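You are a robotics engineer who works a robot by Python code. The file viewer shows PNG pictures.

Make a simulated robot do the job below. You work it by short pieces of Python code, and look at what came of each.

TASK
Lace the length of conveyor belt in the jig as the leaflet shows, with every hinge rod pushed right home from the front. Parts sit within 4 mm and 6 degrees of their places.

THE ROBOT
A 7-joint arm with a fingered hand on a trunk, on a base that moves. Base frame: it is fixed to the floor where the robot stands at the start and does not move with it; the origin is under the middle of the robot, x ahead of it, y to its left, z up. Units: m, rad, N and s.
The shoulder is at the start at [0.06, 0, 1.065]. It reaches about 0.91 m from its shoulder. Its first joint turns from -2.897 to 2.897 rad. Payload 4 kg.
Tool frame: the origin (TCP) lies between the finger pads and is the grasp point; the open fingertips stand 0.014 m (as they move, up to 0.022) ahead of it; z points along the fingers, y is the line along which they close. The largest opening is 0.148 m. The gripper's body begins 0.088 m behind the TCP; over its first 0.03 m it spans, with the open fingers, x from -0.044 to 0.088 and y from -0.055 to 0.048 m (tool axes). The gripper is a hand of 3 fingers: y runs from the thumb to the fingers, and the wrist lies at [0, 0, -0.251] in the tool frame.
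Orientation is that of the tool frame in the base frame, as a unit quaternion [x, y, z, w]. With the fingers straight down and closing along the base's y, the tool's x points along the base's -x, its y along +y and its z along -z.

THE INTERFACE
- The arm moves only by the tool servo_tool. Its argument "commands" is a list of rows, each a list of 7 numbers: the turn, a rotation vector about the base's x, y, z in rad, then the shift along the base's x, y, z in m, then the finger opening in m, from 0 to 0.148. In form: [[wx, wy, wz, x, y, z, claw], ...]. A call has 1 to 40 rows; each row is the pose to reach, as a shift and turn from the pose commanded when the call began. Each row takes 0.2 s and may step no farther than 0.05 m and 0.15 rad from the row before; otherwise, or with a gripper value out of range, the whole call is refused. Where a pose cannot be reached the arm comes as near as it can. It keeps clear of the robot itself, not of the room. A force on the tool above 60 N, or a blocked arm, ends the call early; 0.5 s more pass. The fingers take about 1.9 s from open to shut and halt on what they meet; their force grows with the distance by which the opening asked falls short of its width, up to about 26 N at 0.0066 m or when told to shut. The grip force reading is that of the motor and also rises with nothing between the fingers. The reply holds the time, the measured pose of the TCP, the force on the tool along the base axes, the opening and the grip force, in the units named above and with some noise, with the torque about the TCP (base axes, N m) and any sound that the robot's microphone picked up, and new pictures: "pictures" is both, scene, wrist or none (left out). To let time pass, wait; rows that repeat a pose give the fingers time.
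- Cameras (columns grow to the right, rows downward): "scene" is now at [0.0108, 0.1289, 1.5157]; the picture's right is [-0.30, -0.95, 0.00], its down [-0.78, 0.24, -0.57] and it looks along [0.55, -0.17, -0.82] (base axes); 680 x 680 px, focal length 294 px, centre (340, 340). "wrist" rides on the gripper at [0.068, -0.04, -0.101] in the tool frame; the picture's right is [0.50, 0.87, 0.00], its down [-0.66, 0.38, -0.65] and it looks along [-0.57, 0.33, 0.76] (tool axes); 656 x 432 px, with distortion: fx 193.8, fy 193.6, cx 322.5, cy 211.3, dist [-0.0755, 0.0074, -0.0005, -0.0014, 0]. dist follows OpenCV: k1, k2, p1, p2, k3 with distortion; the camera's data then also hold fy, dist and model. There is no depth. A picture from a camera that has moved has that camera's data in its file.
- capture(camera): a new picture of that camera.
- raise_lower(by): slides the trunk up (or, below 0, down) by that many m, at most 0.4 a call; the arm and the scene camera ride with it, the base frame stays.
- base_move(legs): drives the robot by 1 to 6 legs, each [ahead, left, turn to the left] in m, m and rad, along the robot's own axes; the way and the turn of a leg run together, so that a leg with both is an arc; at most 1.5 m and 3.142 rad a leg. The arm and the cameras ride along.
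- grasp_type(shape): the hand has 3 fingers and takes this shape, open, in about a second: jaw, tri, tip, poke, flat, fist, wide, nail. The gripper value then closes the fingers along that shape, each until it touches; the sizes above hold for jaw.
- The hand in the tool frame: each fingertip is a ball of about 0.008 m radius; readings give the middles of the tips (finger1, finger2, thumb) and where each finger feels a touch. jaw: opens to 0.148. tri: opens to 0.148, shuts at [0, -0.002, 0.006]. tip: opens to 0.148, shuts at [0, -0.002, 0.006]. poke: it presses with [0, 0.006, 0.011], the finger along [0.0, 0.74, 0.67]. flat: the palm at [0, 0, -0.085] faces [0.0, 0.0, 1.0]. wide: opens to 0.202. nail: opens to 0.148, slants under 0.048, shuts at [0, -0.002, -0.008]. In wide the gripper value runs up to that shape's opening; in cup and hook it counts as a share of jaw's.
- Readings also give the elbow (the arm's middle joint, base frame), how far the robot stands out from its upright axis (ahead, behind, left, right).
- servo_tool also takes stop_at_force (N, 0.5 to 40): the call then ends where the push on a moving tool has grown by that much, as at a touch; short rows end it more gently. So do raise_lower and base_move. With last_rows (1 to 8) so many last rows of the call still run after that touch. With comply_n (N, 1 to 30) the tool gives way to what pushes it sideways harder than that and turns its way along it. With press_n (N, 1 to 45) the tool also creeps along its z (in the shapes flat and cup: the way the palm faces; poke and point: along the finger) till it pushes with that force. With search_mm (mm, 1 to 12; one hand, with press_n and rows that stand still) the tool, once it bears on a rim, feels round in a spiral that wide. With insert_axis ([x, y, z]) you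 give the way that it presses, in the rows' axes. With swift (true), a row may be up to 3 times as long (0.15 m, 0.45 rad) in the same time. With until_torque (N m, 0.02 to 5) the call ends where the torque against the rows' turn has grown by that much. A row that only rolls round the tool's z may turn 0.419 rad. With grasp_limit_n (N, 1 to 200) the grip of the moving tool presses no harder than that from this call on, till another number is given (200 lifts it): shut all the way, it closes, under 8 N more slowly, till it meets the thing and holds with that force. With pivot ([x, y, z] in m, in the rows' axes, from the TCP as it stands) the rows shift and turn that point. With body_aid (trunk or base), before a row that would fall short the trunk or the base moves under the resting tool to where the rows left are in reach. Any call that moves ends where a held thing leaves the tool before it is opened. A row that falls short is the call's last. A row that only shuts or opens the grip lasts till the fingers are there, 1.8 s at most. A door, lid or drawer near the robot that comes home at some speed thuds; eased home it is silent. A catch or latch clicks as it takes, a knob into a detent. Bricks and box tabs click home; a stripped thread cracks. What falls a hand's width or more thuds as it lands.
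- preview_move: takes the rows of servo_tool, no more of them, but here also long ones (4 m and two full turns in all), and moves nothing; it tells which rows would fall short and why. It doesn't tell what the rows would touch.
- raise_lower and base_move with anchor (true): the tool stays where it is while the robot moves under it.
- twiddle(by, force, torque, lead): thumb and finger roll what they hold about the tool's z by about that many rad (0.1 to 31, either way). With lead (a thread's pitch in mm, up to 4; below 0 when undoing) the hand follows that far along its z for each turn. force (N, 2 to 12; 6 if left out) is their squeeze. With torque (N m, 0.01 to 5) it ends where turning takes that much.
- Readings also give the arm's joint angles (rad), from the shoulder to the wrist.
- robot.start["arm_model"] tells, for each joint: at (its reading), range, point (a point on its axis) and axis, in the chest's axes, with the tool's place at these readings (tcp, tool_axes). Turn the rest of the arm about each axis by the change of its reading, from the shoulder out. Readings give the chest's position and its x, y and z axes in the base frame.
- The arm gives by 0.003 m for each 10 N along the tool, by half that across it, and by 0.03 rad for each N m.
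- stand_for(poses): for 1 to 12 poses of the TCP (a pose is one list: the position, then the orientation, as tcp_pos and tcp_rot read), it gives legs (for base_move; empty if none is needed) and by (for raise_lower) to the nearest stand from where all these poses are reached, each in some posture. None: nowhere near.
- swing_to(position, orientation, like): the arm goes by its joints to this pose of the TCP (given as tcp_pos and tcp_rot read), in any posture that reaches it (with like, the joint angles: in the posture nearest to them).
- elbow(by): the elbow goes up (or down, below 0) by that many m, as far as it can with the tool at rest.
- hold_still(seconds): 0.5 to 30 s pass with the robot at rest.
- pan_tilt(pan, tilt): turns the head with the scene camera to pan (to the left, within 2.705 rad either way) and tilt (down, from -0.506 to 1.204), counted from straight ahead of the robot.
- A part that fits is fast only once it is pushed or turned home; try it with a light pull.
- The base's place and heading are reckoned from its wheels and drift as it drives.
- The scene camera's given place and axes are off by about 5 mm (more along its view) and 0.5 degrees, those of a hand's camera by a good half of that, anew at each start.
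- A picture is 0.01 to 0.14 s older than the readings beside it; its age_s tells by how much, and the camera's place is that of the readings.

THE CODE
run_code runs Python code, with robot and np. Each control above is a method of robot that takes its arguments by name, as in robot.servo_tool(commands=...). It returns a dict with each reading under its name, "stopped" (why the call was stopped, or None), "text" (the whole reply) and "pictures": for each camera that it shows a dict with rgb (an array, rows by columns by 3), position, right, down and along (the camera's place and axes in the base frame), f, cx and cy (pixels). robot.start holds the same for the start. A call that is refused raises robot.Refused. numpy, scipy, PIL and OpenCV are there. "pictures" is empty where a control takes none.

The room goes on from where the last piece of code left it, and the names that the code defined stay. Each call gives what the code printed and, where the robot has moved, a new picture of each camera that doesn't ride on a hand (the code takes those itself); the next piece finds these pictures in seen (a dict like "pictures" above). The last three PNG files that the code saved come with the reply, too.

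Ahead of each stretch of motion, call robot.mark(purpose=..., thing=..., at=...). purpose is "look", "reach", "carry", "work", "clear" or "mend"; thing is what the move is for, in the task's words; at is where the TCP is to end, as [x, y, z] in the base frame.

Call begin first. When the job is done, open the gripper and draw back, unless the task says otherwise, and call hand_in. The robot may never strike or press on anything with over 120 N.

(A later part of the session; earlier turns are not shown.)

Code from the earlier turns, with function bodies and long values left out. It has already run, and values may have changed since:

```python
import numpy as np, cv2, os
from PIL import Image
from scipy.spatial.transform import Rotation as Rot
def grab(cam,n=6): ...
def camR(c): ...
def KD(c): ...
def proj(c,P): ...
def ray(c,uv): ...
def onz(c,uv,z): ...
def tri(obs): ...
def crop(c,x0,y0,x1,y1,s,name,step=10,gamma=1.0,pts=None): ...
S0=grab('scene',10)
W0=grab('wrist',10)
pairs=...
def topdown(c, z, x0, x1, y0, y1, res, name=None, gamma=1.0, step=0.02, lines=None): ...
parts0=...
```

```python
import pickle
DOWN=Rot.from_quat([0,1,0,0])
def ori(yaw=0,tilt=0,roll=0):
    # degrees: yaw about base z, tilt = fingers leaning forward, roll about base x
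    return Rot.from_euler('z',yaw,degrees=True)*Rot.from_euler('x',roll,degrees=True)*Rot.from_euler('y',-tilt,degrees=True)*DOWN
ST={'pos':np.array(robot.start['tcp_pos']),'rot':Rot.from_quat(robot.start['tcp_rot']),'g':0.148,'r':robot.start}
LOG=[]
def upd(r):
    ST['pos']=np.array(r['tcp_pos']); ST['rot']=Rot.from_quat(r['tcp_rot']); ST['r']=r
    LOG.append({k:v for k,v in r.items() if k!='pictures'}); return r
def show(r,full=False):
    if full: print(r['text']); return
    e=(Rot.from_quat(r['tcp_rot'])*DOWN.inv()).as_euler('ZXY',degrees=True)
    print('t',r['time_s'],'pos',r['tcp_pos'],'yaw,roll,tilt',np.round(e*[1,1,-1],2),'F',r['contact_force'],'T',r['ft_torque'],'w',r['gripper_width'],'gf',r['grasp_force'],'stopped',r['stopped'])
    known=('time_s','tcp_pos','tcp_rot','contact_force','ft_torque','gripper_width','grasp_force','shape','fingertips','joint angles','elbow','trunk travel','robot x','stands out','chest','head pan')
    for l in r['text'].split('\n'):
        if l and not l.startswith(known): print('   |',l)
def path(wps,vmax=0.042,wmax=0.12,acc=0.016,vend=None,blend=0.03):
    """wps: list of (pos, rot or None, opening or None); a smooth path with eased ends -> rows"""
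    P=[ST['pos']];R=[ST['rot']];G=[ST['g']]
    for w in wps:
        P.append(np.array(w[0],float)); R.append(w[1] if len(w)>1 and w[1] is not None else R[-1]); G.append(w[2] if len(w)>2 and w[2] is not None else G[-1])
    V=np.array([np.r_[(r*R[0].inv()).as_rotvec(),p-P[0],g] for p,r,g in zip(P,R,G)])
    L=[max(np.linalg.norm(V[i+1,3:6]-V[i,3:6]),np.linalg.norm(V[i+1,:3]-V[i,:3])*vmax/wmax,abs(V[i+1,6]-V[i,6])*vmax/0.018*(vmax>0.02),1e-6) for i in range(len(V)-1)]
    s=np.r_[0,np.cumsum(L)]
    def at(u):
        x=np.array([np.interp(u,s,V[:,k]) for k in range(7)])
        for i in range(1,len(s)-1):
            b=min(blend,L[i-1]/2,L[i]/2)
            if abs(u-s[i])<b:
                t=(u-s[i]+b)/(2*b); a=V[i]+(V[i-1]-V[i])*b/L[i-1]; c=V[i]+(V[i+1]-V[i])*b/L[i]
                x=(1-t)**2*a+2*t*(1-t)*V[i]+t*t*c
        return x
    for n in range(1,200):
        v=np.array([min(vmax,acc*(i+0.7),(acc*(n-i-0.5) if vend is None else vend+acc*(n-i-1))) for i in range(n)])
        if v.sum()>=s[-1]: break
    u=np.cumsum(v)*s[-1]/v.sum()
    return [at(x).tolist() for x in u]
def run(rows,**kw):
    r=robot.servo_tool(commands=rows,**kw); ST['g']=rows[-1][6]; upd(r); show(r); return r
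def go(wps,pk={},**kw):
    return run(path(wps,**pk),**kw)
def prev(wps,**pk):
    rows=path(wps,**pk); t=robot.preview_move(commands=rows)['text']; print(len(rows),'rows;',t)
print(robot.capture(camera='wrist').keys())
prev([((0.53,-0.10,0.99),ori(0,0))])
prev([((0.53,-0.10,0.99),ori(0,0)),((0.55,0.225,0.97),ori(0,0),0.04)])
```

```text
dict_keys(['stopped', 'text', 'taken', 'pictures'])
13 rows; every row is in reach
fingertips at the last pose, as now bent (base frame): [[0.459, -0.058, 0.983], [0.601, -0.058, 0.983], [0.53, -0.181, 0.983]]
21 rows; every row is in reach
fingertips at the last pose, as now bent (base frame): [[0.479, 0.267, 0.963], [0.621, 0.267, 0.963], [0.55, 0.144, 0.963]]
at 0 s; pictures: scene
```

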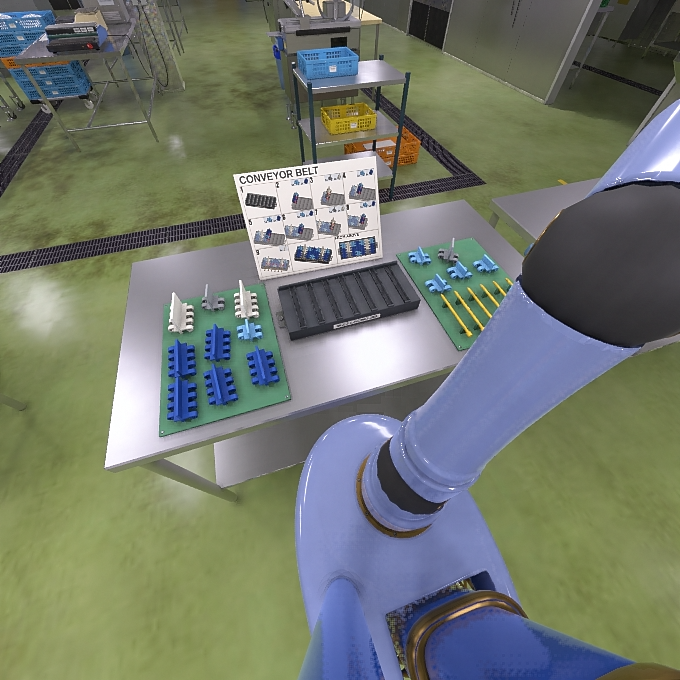

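```python
VIEWS={'S0':S0,'W0':W0}
W0['tcp']=(np.array(robot.start['tcp_pos']),Rot.from_quat(robot.start['tcp_rot']))
def look(name,n=6,scene=False):
    c=grab('wrist',n); c['tcp']=(ST['pos'].copy(),ST['rot']); c['tips']=np.array(ST['r']['fingertips']); VIEWS[name]=c
    if scene: VIEWS['S'+name]=grab('scene',n)
    return c
def save(c,name,s=2,gamma=.8):
    h,w=c['rgb'].shape[:2]; crop(c,0,0,w,h,s,name,step=40,gamma=gamma)
robot.mark(purpose='reach',thing='short light-blue module for row 1',at=[0.55,0.225,0.885])
r=go([((0.56,-0.09,0.975),ori(0,0))])
W1=look('W1',8,True); save(W1,'a.png')
print(robot.capture(camera='wrist')['text']); print(r['text'])
```

```text
t 3.4 pos [0.5601, -0.0894, 0.972] yaw,roll,tilt [-0.  0. -0.] F [-0.6, 0.5, -0.8] T [-0.01, -0.01, 0.04] w 0.1481 gf 0.1 stopped None
   | joints allow a turn about the tool's z of: [5.411, -1.92]
taken
time_s: 3.4
tcp_pos: [0.5601, -0.0894, 0.972]
tcp_rot: [0.0, 1.0, 0.0, 0.0]
contact_force: [-0.6, 0.5, -0.8]
ft_torque: [-0.01, -0.01, 0.04]
gripper_width: 0.1481
grasp_force: 0.1
shape: jaw
fingertips: [[0.0711, 0.0418, 0.0052], [-0.0708, 0.0405, 0.0067], [-0.0004, -0.0817, 0.0067]]
joint angles: [0.471, 0.565, 0.426, 1.504, -0.248, 1.124, -1.567]
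elbow: [0.2516, -0.0812, 1.3285]
joints allow a turn about the tool's z of: [5.411, -1.92]
trunk travel left (down, up): [-0.5, 0.09]
robot x, y, heading: [0.0015, -0.0025, -0.004]
stands out: [0.642, 0.285, 0.319, 0.261]
chest position: [0.0003, 0.0005, 1.0647]
chest axes: [[1.0, 0.0, -0.0001], [0.0, 1.0, 0.0], [0.0001, 0.0, 1.0]]
head pan, tilt: [-0.302, 0.958]
at 3 s; pictures: scene, a.png
```

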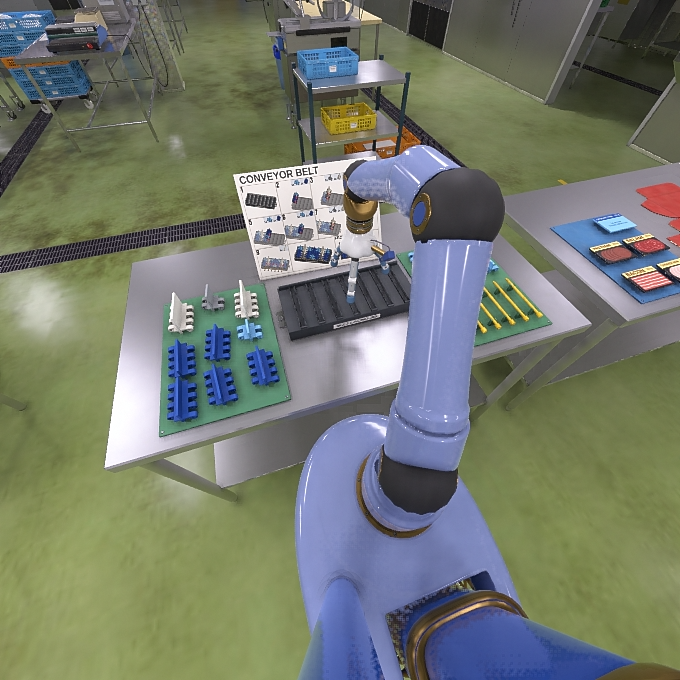

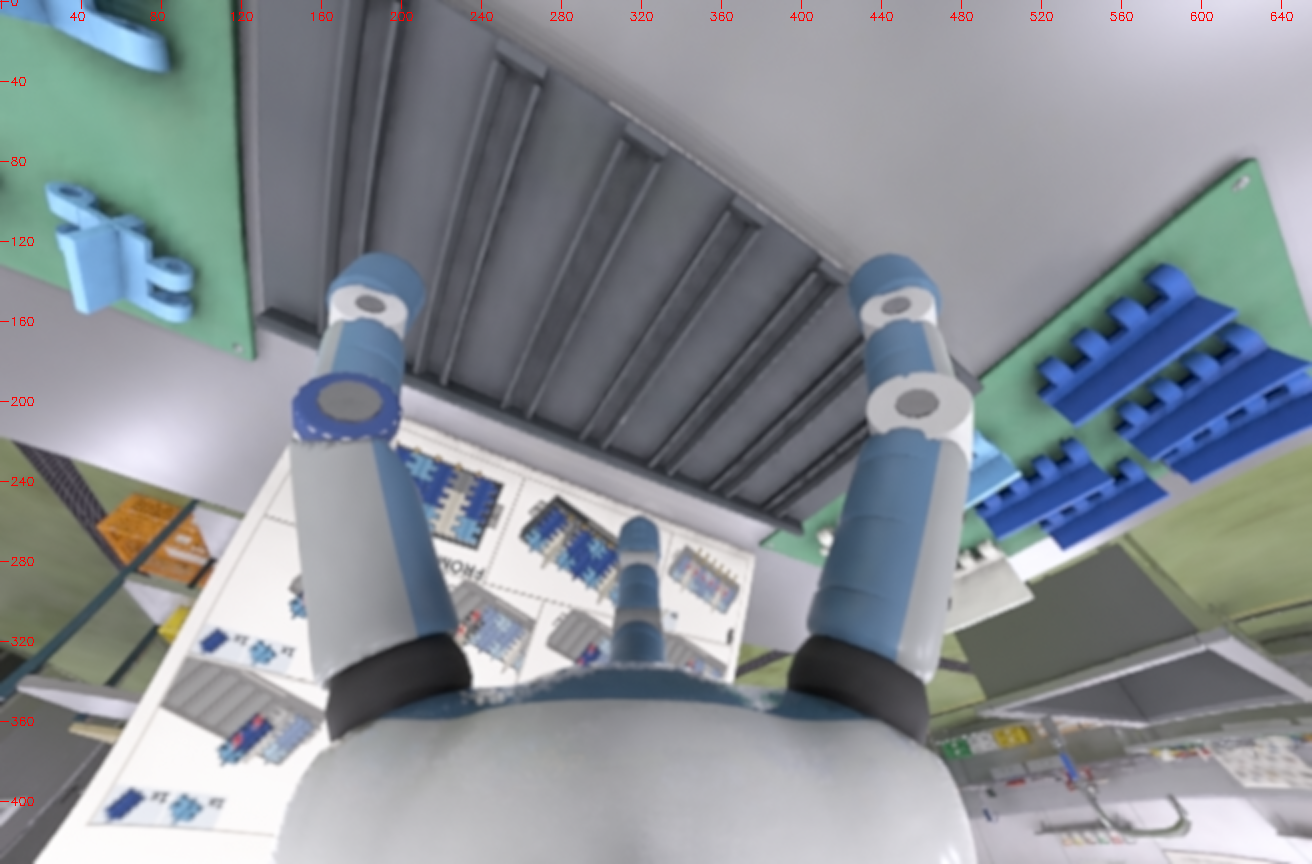

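```python
print({a:b for a,b in W1.items() if a!='rgb'})
topdown(W1,0.880,0.48,0.70,-0.29,0.14,0.0003,'a.png',gamma=.7)
crop(W1,0,0,130,190,7,'b.png')
# leaflet plane
BL,e1=tri([(S0,np.array([258.8,279.5])),(W1,np.array([377,276.]))]); print(BL,e1)
def planeview(c,O,U,V,w,h,res):
    us=np.arange(0,w,res); vs=np.arange(h,0,-res); Vv,Uu=np.meshgrid(vs,us,indexing='ij')
    P=O+Uu.ravel()[:,None]*U+Vv.ravel()[:,None]*V
    uv=proj(c,P).reshape(len(vs),len(us),2).astype(np.float32)
    return np.clip(cv2.remap(c['rgb'].astype(np.float32),uv[...,0],uv[...,1],cv2.INTER_CUBIC),0,255).astype(np.uint8)
O=np.array([0.765,0.175,0.847]); U=np.array([0,-1,0.]); V=np.array([np.sin(.45),0,np.cos(.45)])
a=planeview(W1,O,U,V,0.45,0.32,0.0004); b=planeview(S0,O,U,V,0.45,0.32,0.0004)
Image.fromarray(np.vstack([a,b])).save('c.png')
```

```text
{'position': array([ 0.4917, -0.1279,  1.0749]), 'right': array([-0.4995,  0.8663, -0.0013]), 'down': array([0.6554, 0.3788, 0.6534]), 'along': array([ 0.5666,  0.3256, -0.757 ]), 'f': 193.8, 'cx': 322.5, 'cy': 211.3, 'fy': 193.6, 'dist': array([-0.0755,  0.0074, -0.0005, -0.0014,  0.    ]), 'model': 'radial', 'age_s': 0.063, 'tcp': (array([ 0.5601, -0.0894,  0.972 ]), Rotation.from_matrix(array([[-1.,  0.,  0.],
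                            [ 0.,  1.,  0.],
                            [ 0.,  0., -1.]]))), 'tips': array([[ 0.0711,  0.0418,  0.0052],
       [-0.0708,  0.0405,  0.0067],
       [-0.0004, -0.0817,  0.0067]])}
[0.7666 0.1706 0.8473] [[0.0, 0.0], [-0.0, 0.0]]
at 3 s; pictures: a.png, b.png, c.png
```

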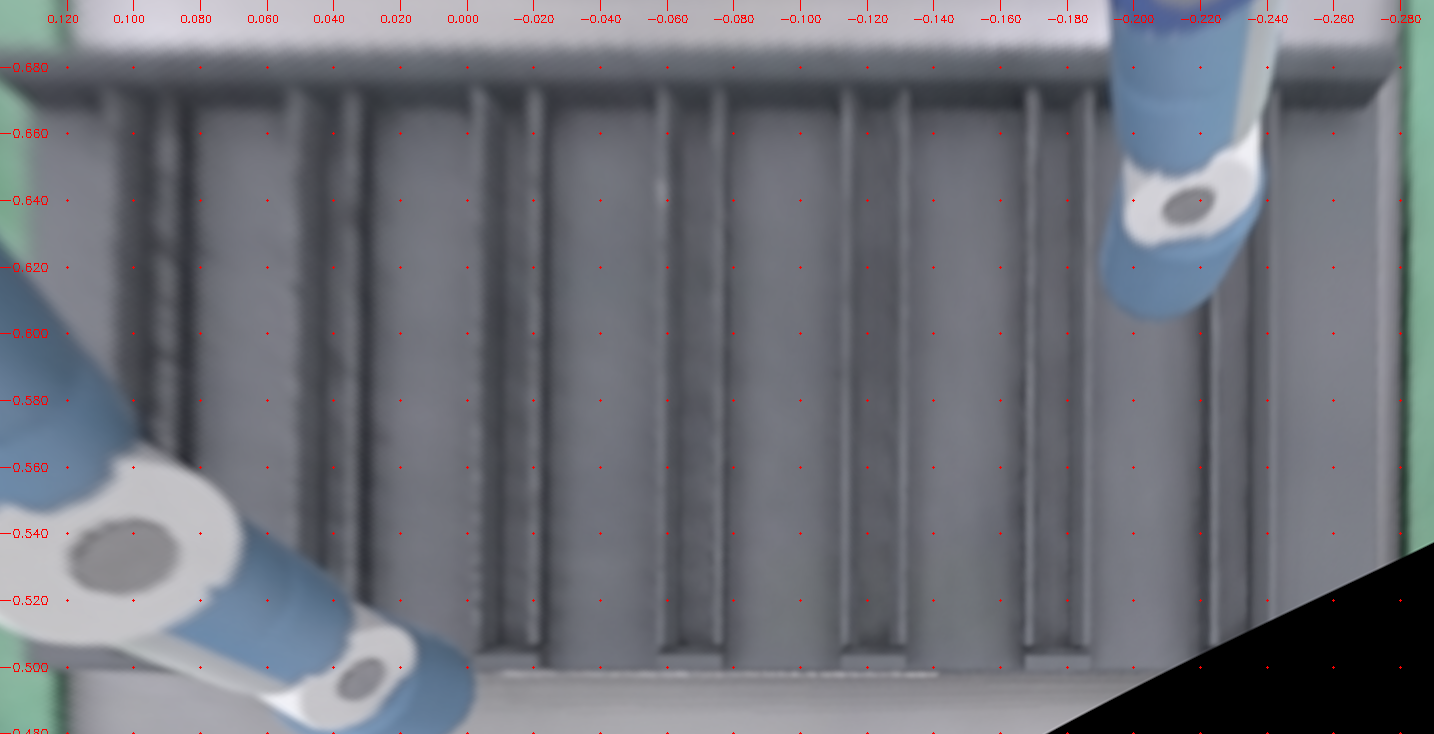

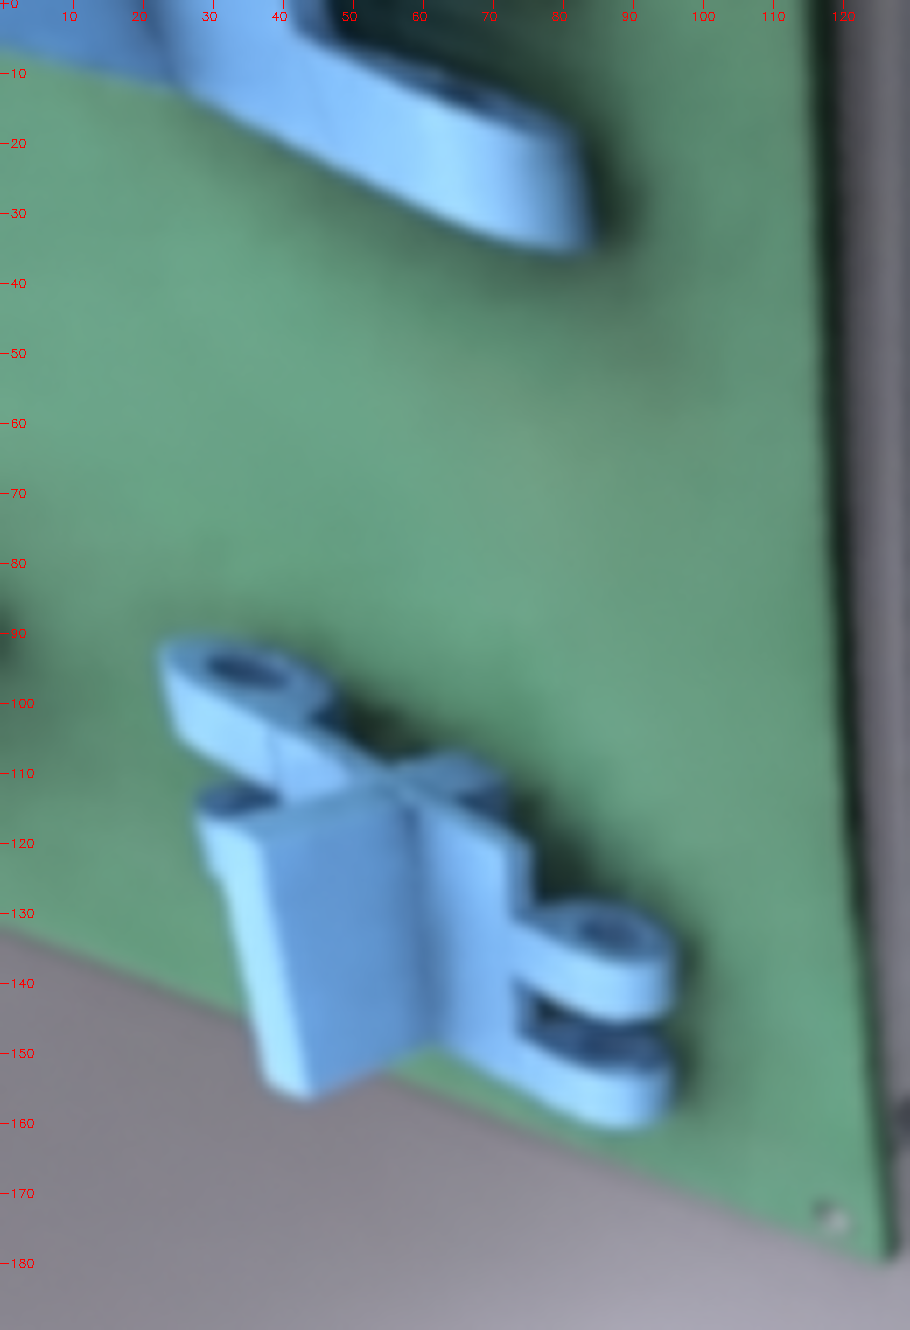

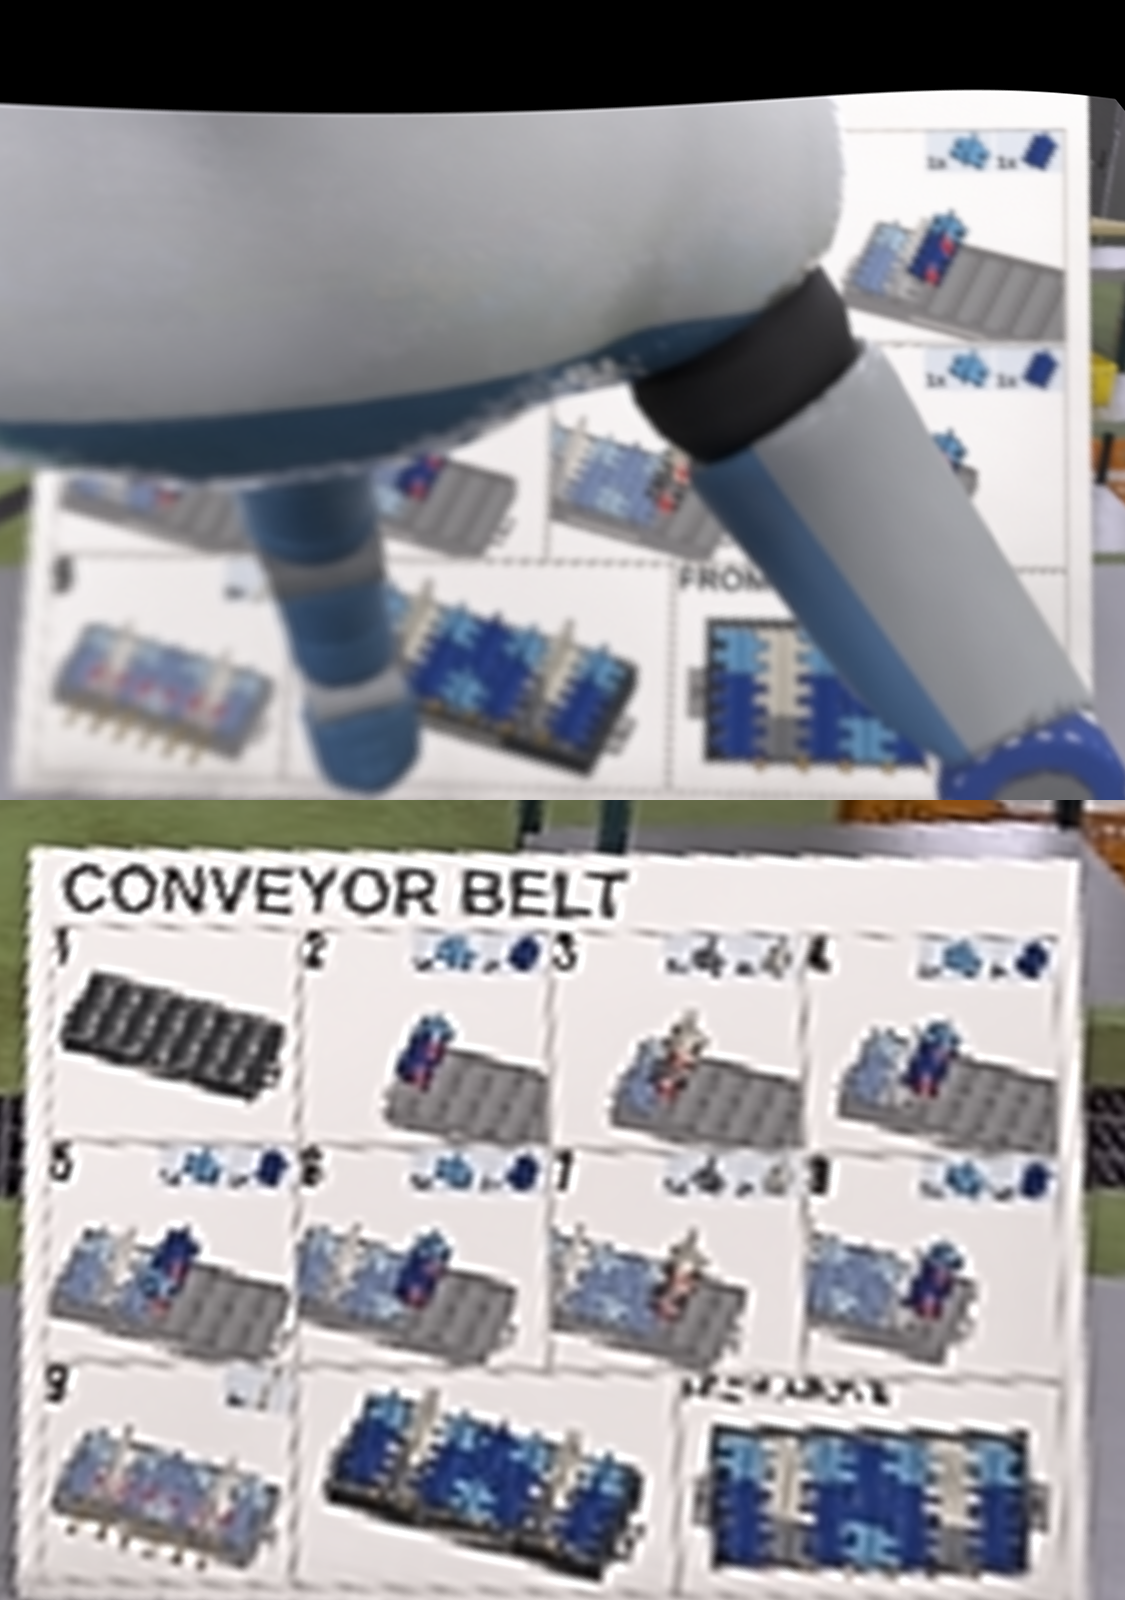

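```python
r=go([((0.552,0.17,0.975),ori(0,0),0.06),((0.548,0.222,0.945),ori(-2,0),0.04)])
W2=look('W2',8,True); save(W2,'a.png'); print(r['fingertips'],r['tcp_rot'])
print({a:b for a,b in W2.items() if a not in('rgb','tcp')})
crop(VIEWS['SW2'],170,200,310,380,6,'b.png')
```

```text
t 5.8 pos [0.5498, 0.2224, 0.9465] yaw,roll,tilt [-1.95  0.23 -0.12] F [0.3, 0.3, -0.2] T [-0.03, 0.0, 0.01] w 0.0453 gf 0.0 stopped None
   | joints allow a turn about the tool's z of: [4.712, -2.443]
[[0.0262, 0.0151, 0.0065], [-0.0248, 0.0156, 0.0057], [-0.0002, -0.0321, 0.0056]] [0.017, 1.0, 0.002, -0.001]
{'position': array([0.4803, 0.1851, 1.0477]), 'right': array([-0.4725,  0.8813,  0.0042]), 'down': array([0.6696, 0.356 , 0.6519]), 'along': array([ 0.573 ,  0.3108, -0.7583]), 'f': 193.8, 'cx': 322.5, 'cy': 211.3, 'fy': 193.6, 'dist': array([-0.0755,  0.0074, -0.0005, -0.0014,  0.    ]), 'model': 'radial', 'age_s': 0.086, 'tips': array([[ 0.0262,  0.0151,  0.0065],
       [-0.0248,  0.0156,  0.0057],
       [-0.0002, -0.0321,  0.0056]])}
at 6 s; pictures: scene, a.png, b.png
```

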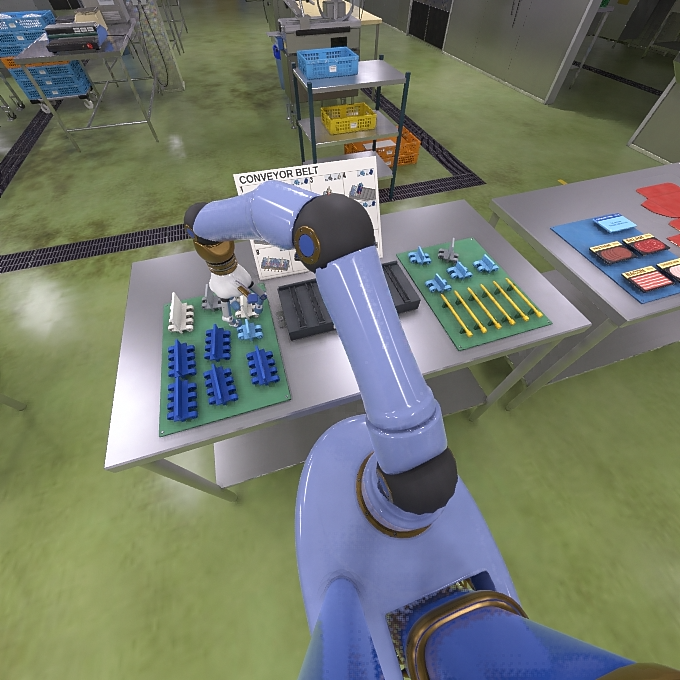

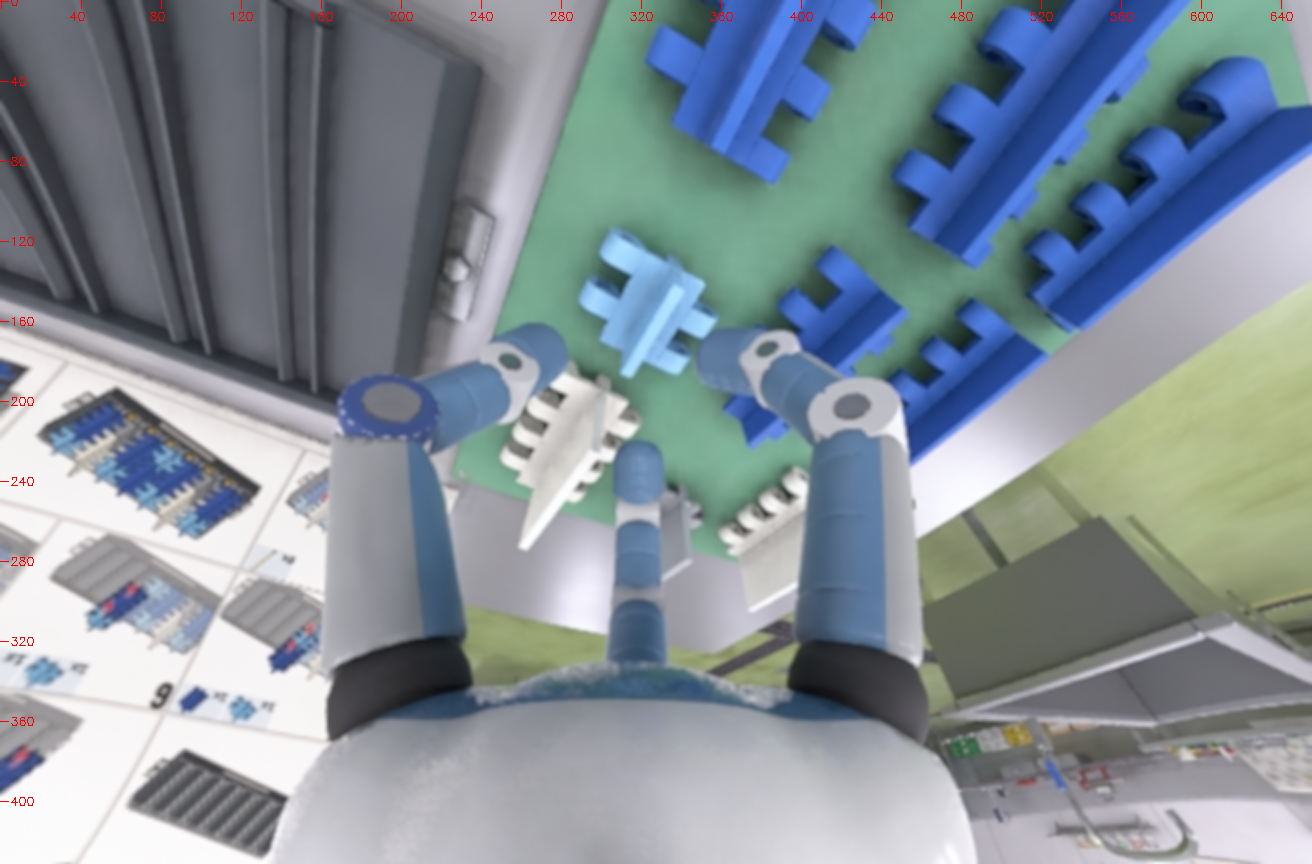

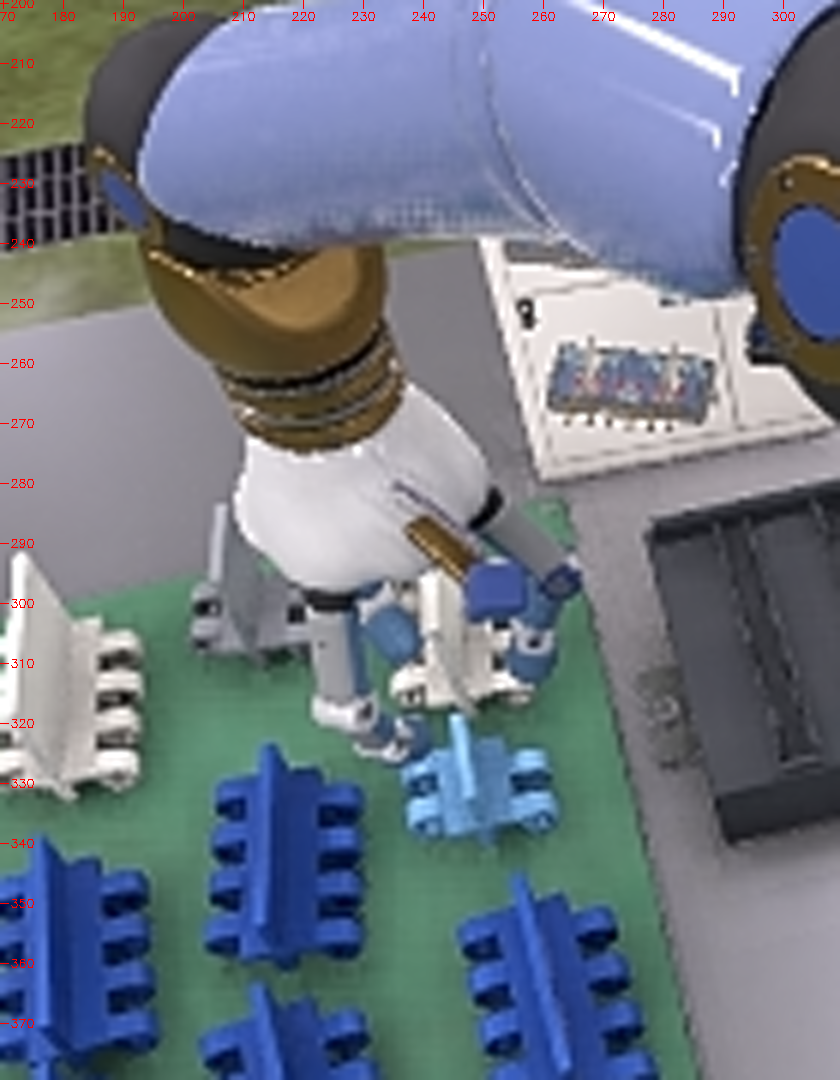

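```python
W2b=look('W2',8)
print(np.abs(W2b['rgb']-W2['rgb']).mean(), W2b['position'])
W2=W2b
crop(W2,280,100,380,200,12,'a.png',gamma=1.3)
crop(W2,310,0,560,150,6,'b.png',gamma=.7)
crop(W2,0,0,260,230,6,'c.png',gamma=.6)
```

```text
1.3909512 [0.4803 0.1851 1.0477]
at 6 s; pictures: a.png, b.png, c.png
```

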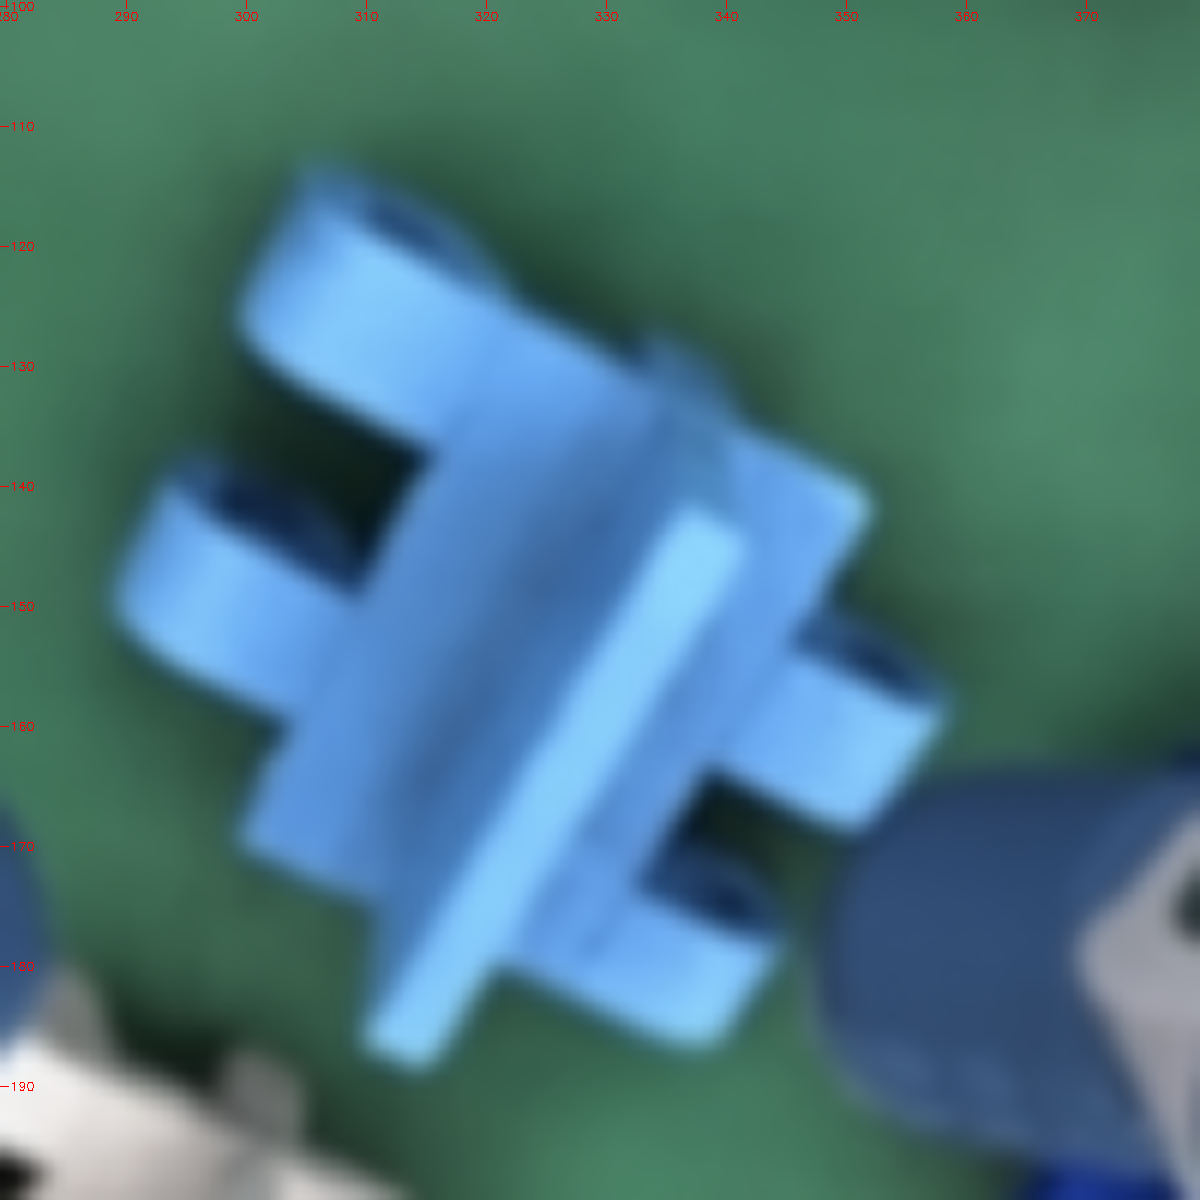

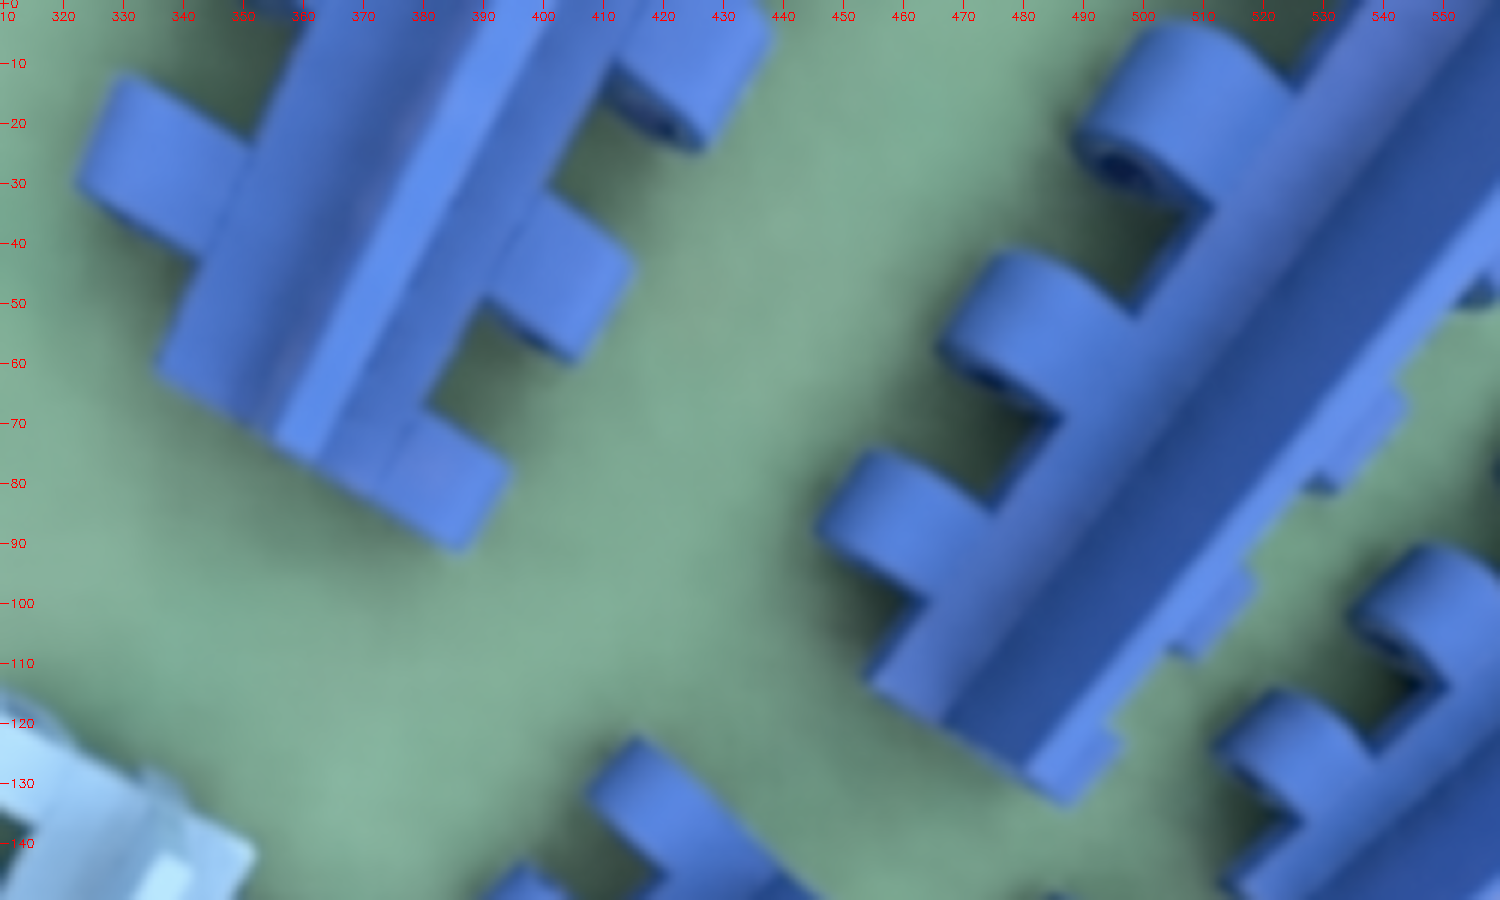

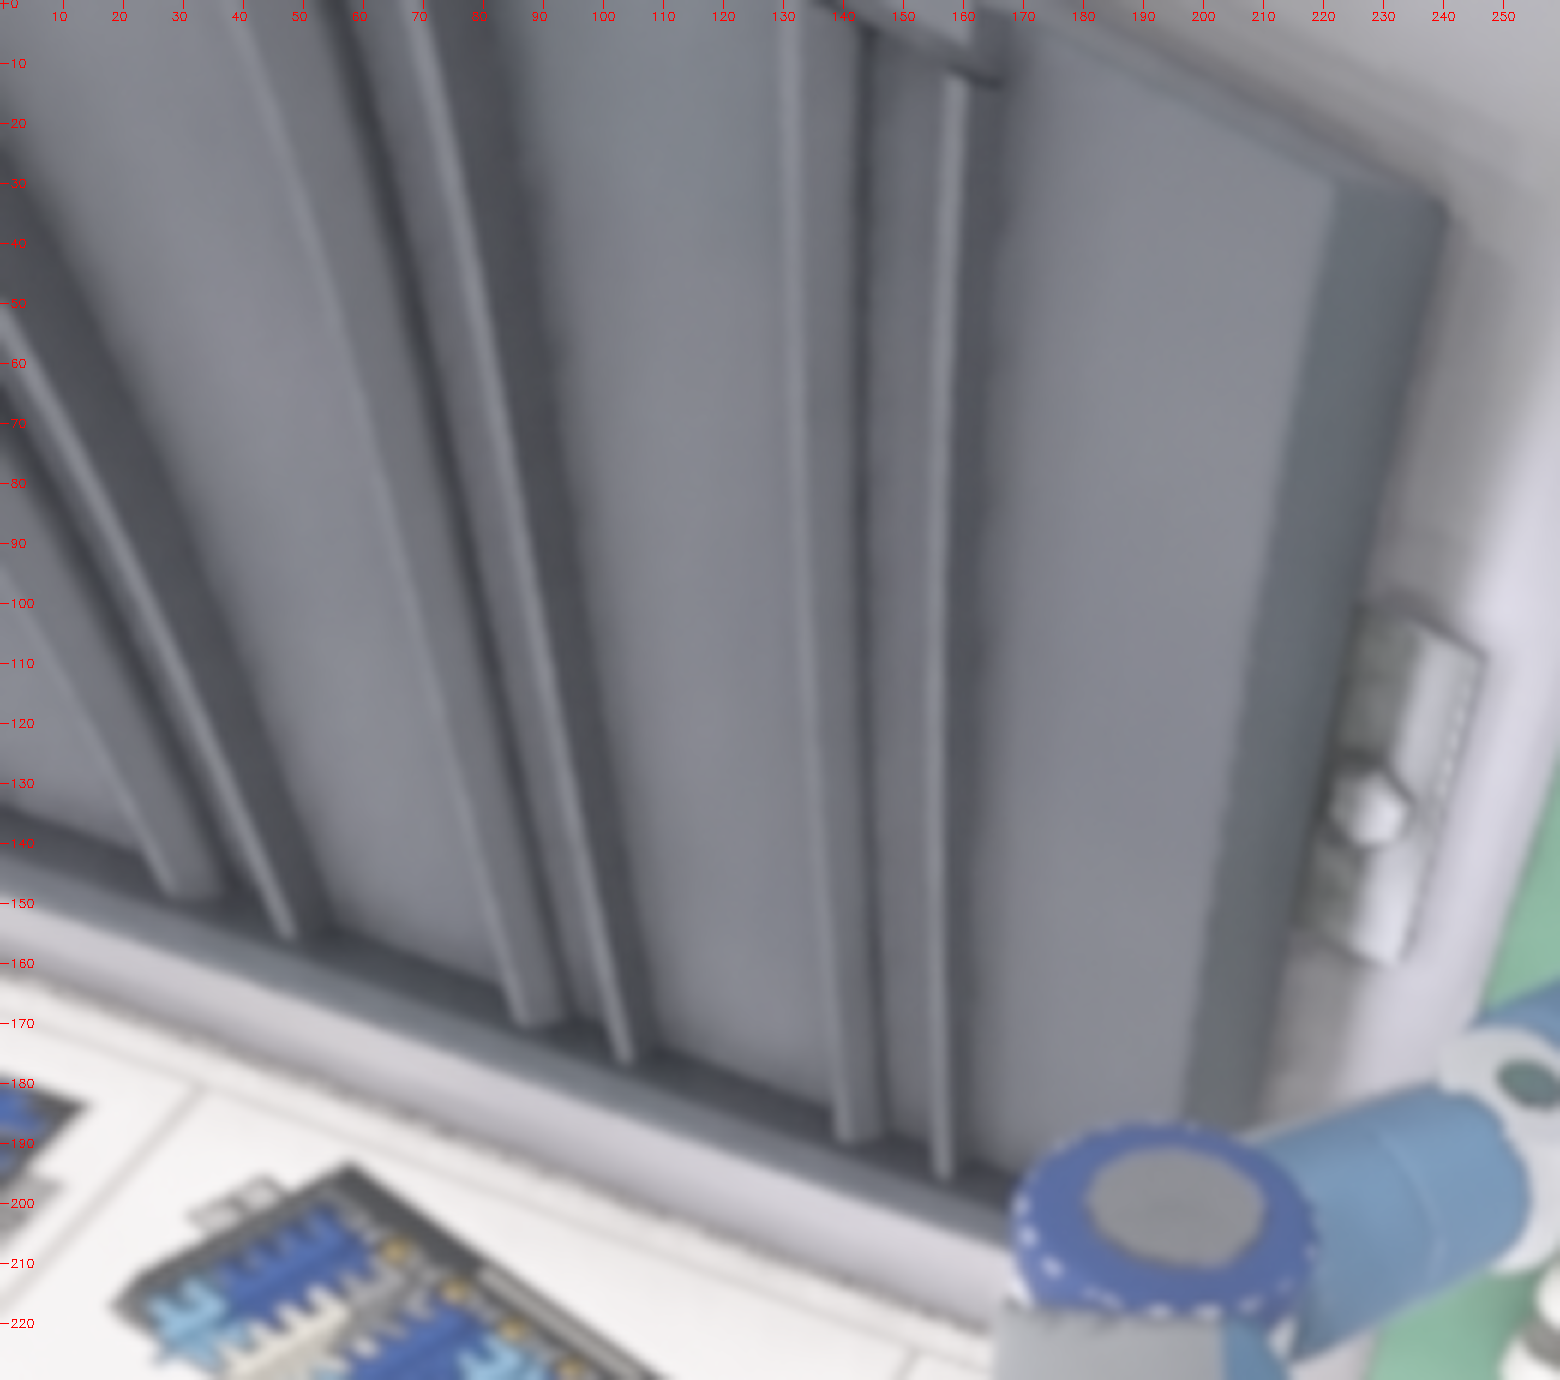

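```python
import shutil, importlib.util
print(shutil.which('gcc'),importlib.util.find_spec('numba'),os.cpu_count())
# camera in tool frame
for n in ['W0','W1','W2']:
    c=VIEWS[n]; p,R=c['tcp']
    print(n,R.inv().apply(c['position']-p),(R.inv().as_matrix()@camR(c).T).T.ravel())
def toolcam(c):
    p,R=c['tcp']; d=dict(c); Ri=R.inv()
    d['position']=Ri.apply(c['position']-p)
    for k in ['right','down','along']: d[k]=Ri.apply(c[k])
    return d
def onplane(c,uv,n,d):
    r=ray(c,uv); n=np.array(n,float); t=(d-c['position']@n)/(r@n); return c['position']+r*t[:,None]
print('open',onplane(toolcam(W1),[(175,200),(185,151)],[1,0,0],0.009))
print('0.04',onplane(toolcam(W2),[(195,200.5),(254,180)],[1,0,0],0.009))
print(proj(toolcam(W1),W1['tips']),proj(toolcam(W2),W2['tips']))
z=0.868
P=onz(W2,[(352.5,141),(299.5,170),(302.5,160),(309,149.5),(315.5,137.5),(345.5,153.5),(339,163),(332.5,173.5),(322,124.5)],z); print(P)
for nm,a,b in [('ribFL',(341.7,144.5),(248.6,332)),('ribBL',(315.5,189),(244.5,318.6)),('deckBR',(299.5,170),(253.4,322.3))]:
    print(nm,*tri([(W2,np.array(a)),(S0,np.array(b))]))
crop(W2,150,150,460,340,5,'a.png',pts=proj(toolcam(W2),W2['tips']))
```

```text
None None 2
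W0 [ 0.0672 -0.0389 -0.1005] [ 0.5     0.866  -0.0001 -0.6561  0.3787 -0.6527 -0.5652  0.3264  0.7576]
W1 [ 0.0684 -0.0385 -0.1029] [ 0.4995  0.8663  0.0013 -0.6554  0.3788 -0.6534 -0.5666  0.3256  0.757 ]
W2 [ 0.0684 -0.0392 -0.1012] [ 0.5022  0.8647  0.0003 -0.6558  0.3811 -0.6517 -0.5637  0.3271  0.7585]
open [[ 0.009  -0.0633 -0.0517]
 [ 0.009  -0.0746 -0.0234]]
0.04 [[ 0.009  -0.0585 -0.0467]
 [ 0.009  -0.0433 -0.0204]]
[[445.9829 138.2508]
 [321.5029 262.1501]
 [198.8112 137.3734]] [[362.8427 177.2309]
 [323.3247 227.0495]
 [277.8646 176.7284]]
[[0.5259 0.2425 0.868 ]
 [0.5775 0.211  0.868 ]
 [0.5658 0.2091 0.868 ]
 [0.5528 0.2101 0.868 ]
 [0.5394 0.2103 0.868 ]
 [0.5396 0.2434 0.868 ]
 [0.5514 0.243  0.868 ]
 [0.565  0.2433 0.868 ]
 [0.5262 0.2101 0.868 ]]
ribFL [0.5249 0.2249 0.8943] [[-2.6, -2.7], [-1.2, -0.2]]
ribBL [0.5749 0.2283 0.8927] [[-0.7, -1.0], [-0.4, -0.2]]
deckBR [0.58   0.2106 0.863 ] [[-0.9, -0.6], [-0.4, 0.0]]
at 6 s; pictures: a.png
```

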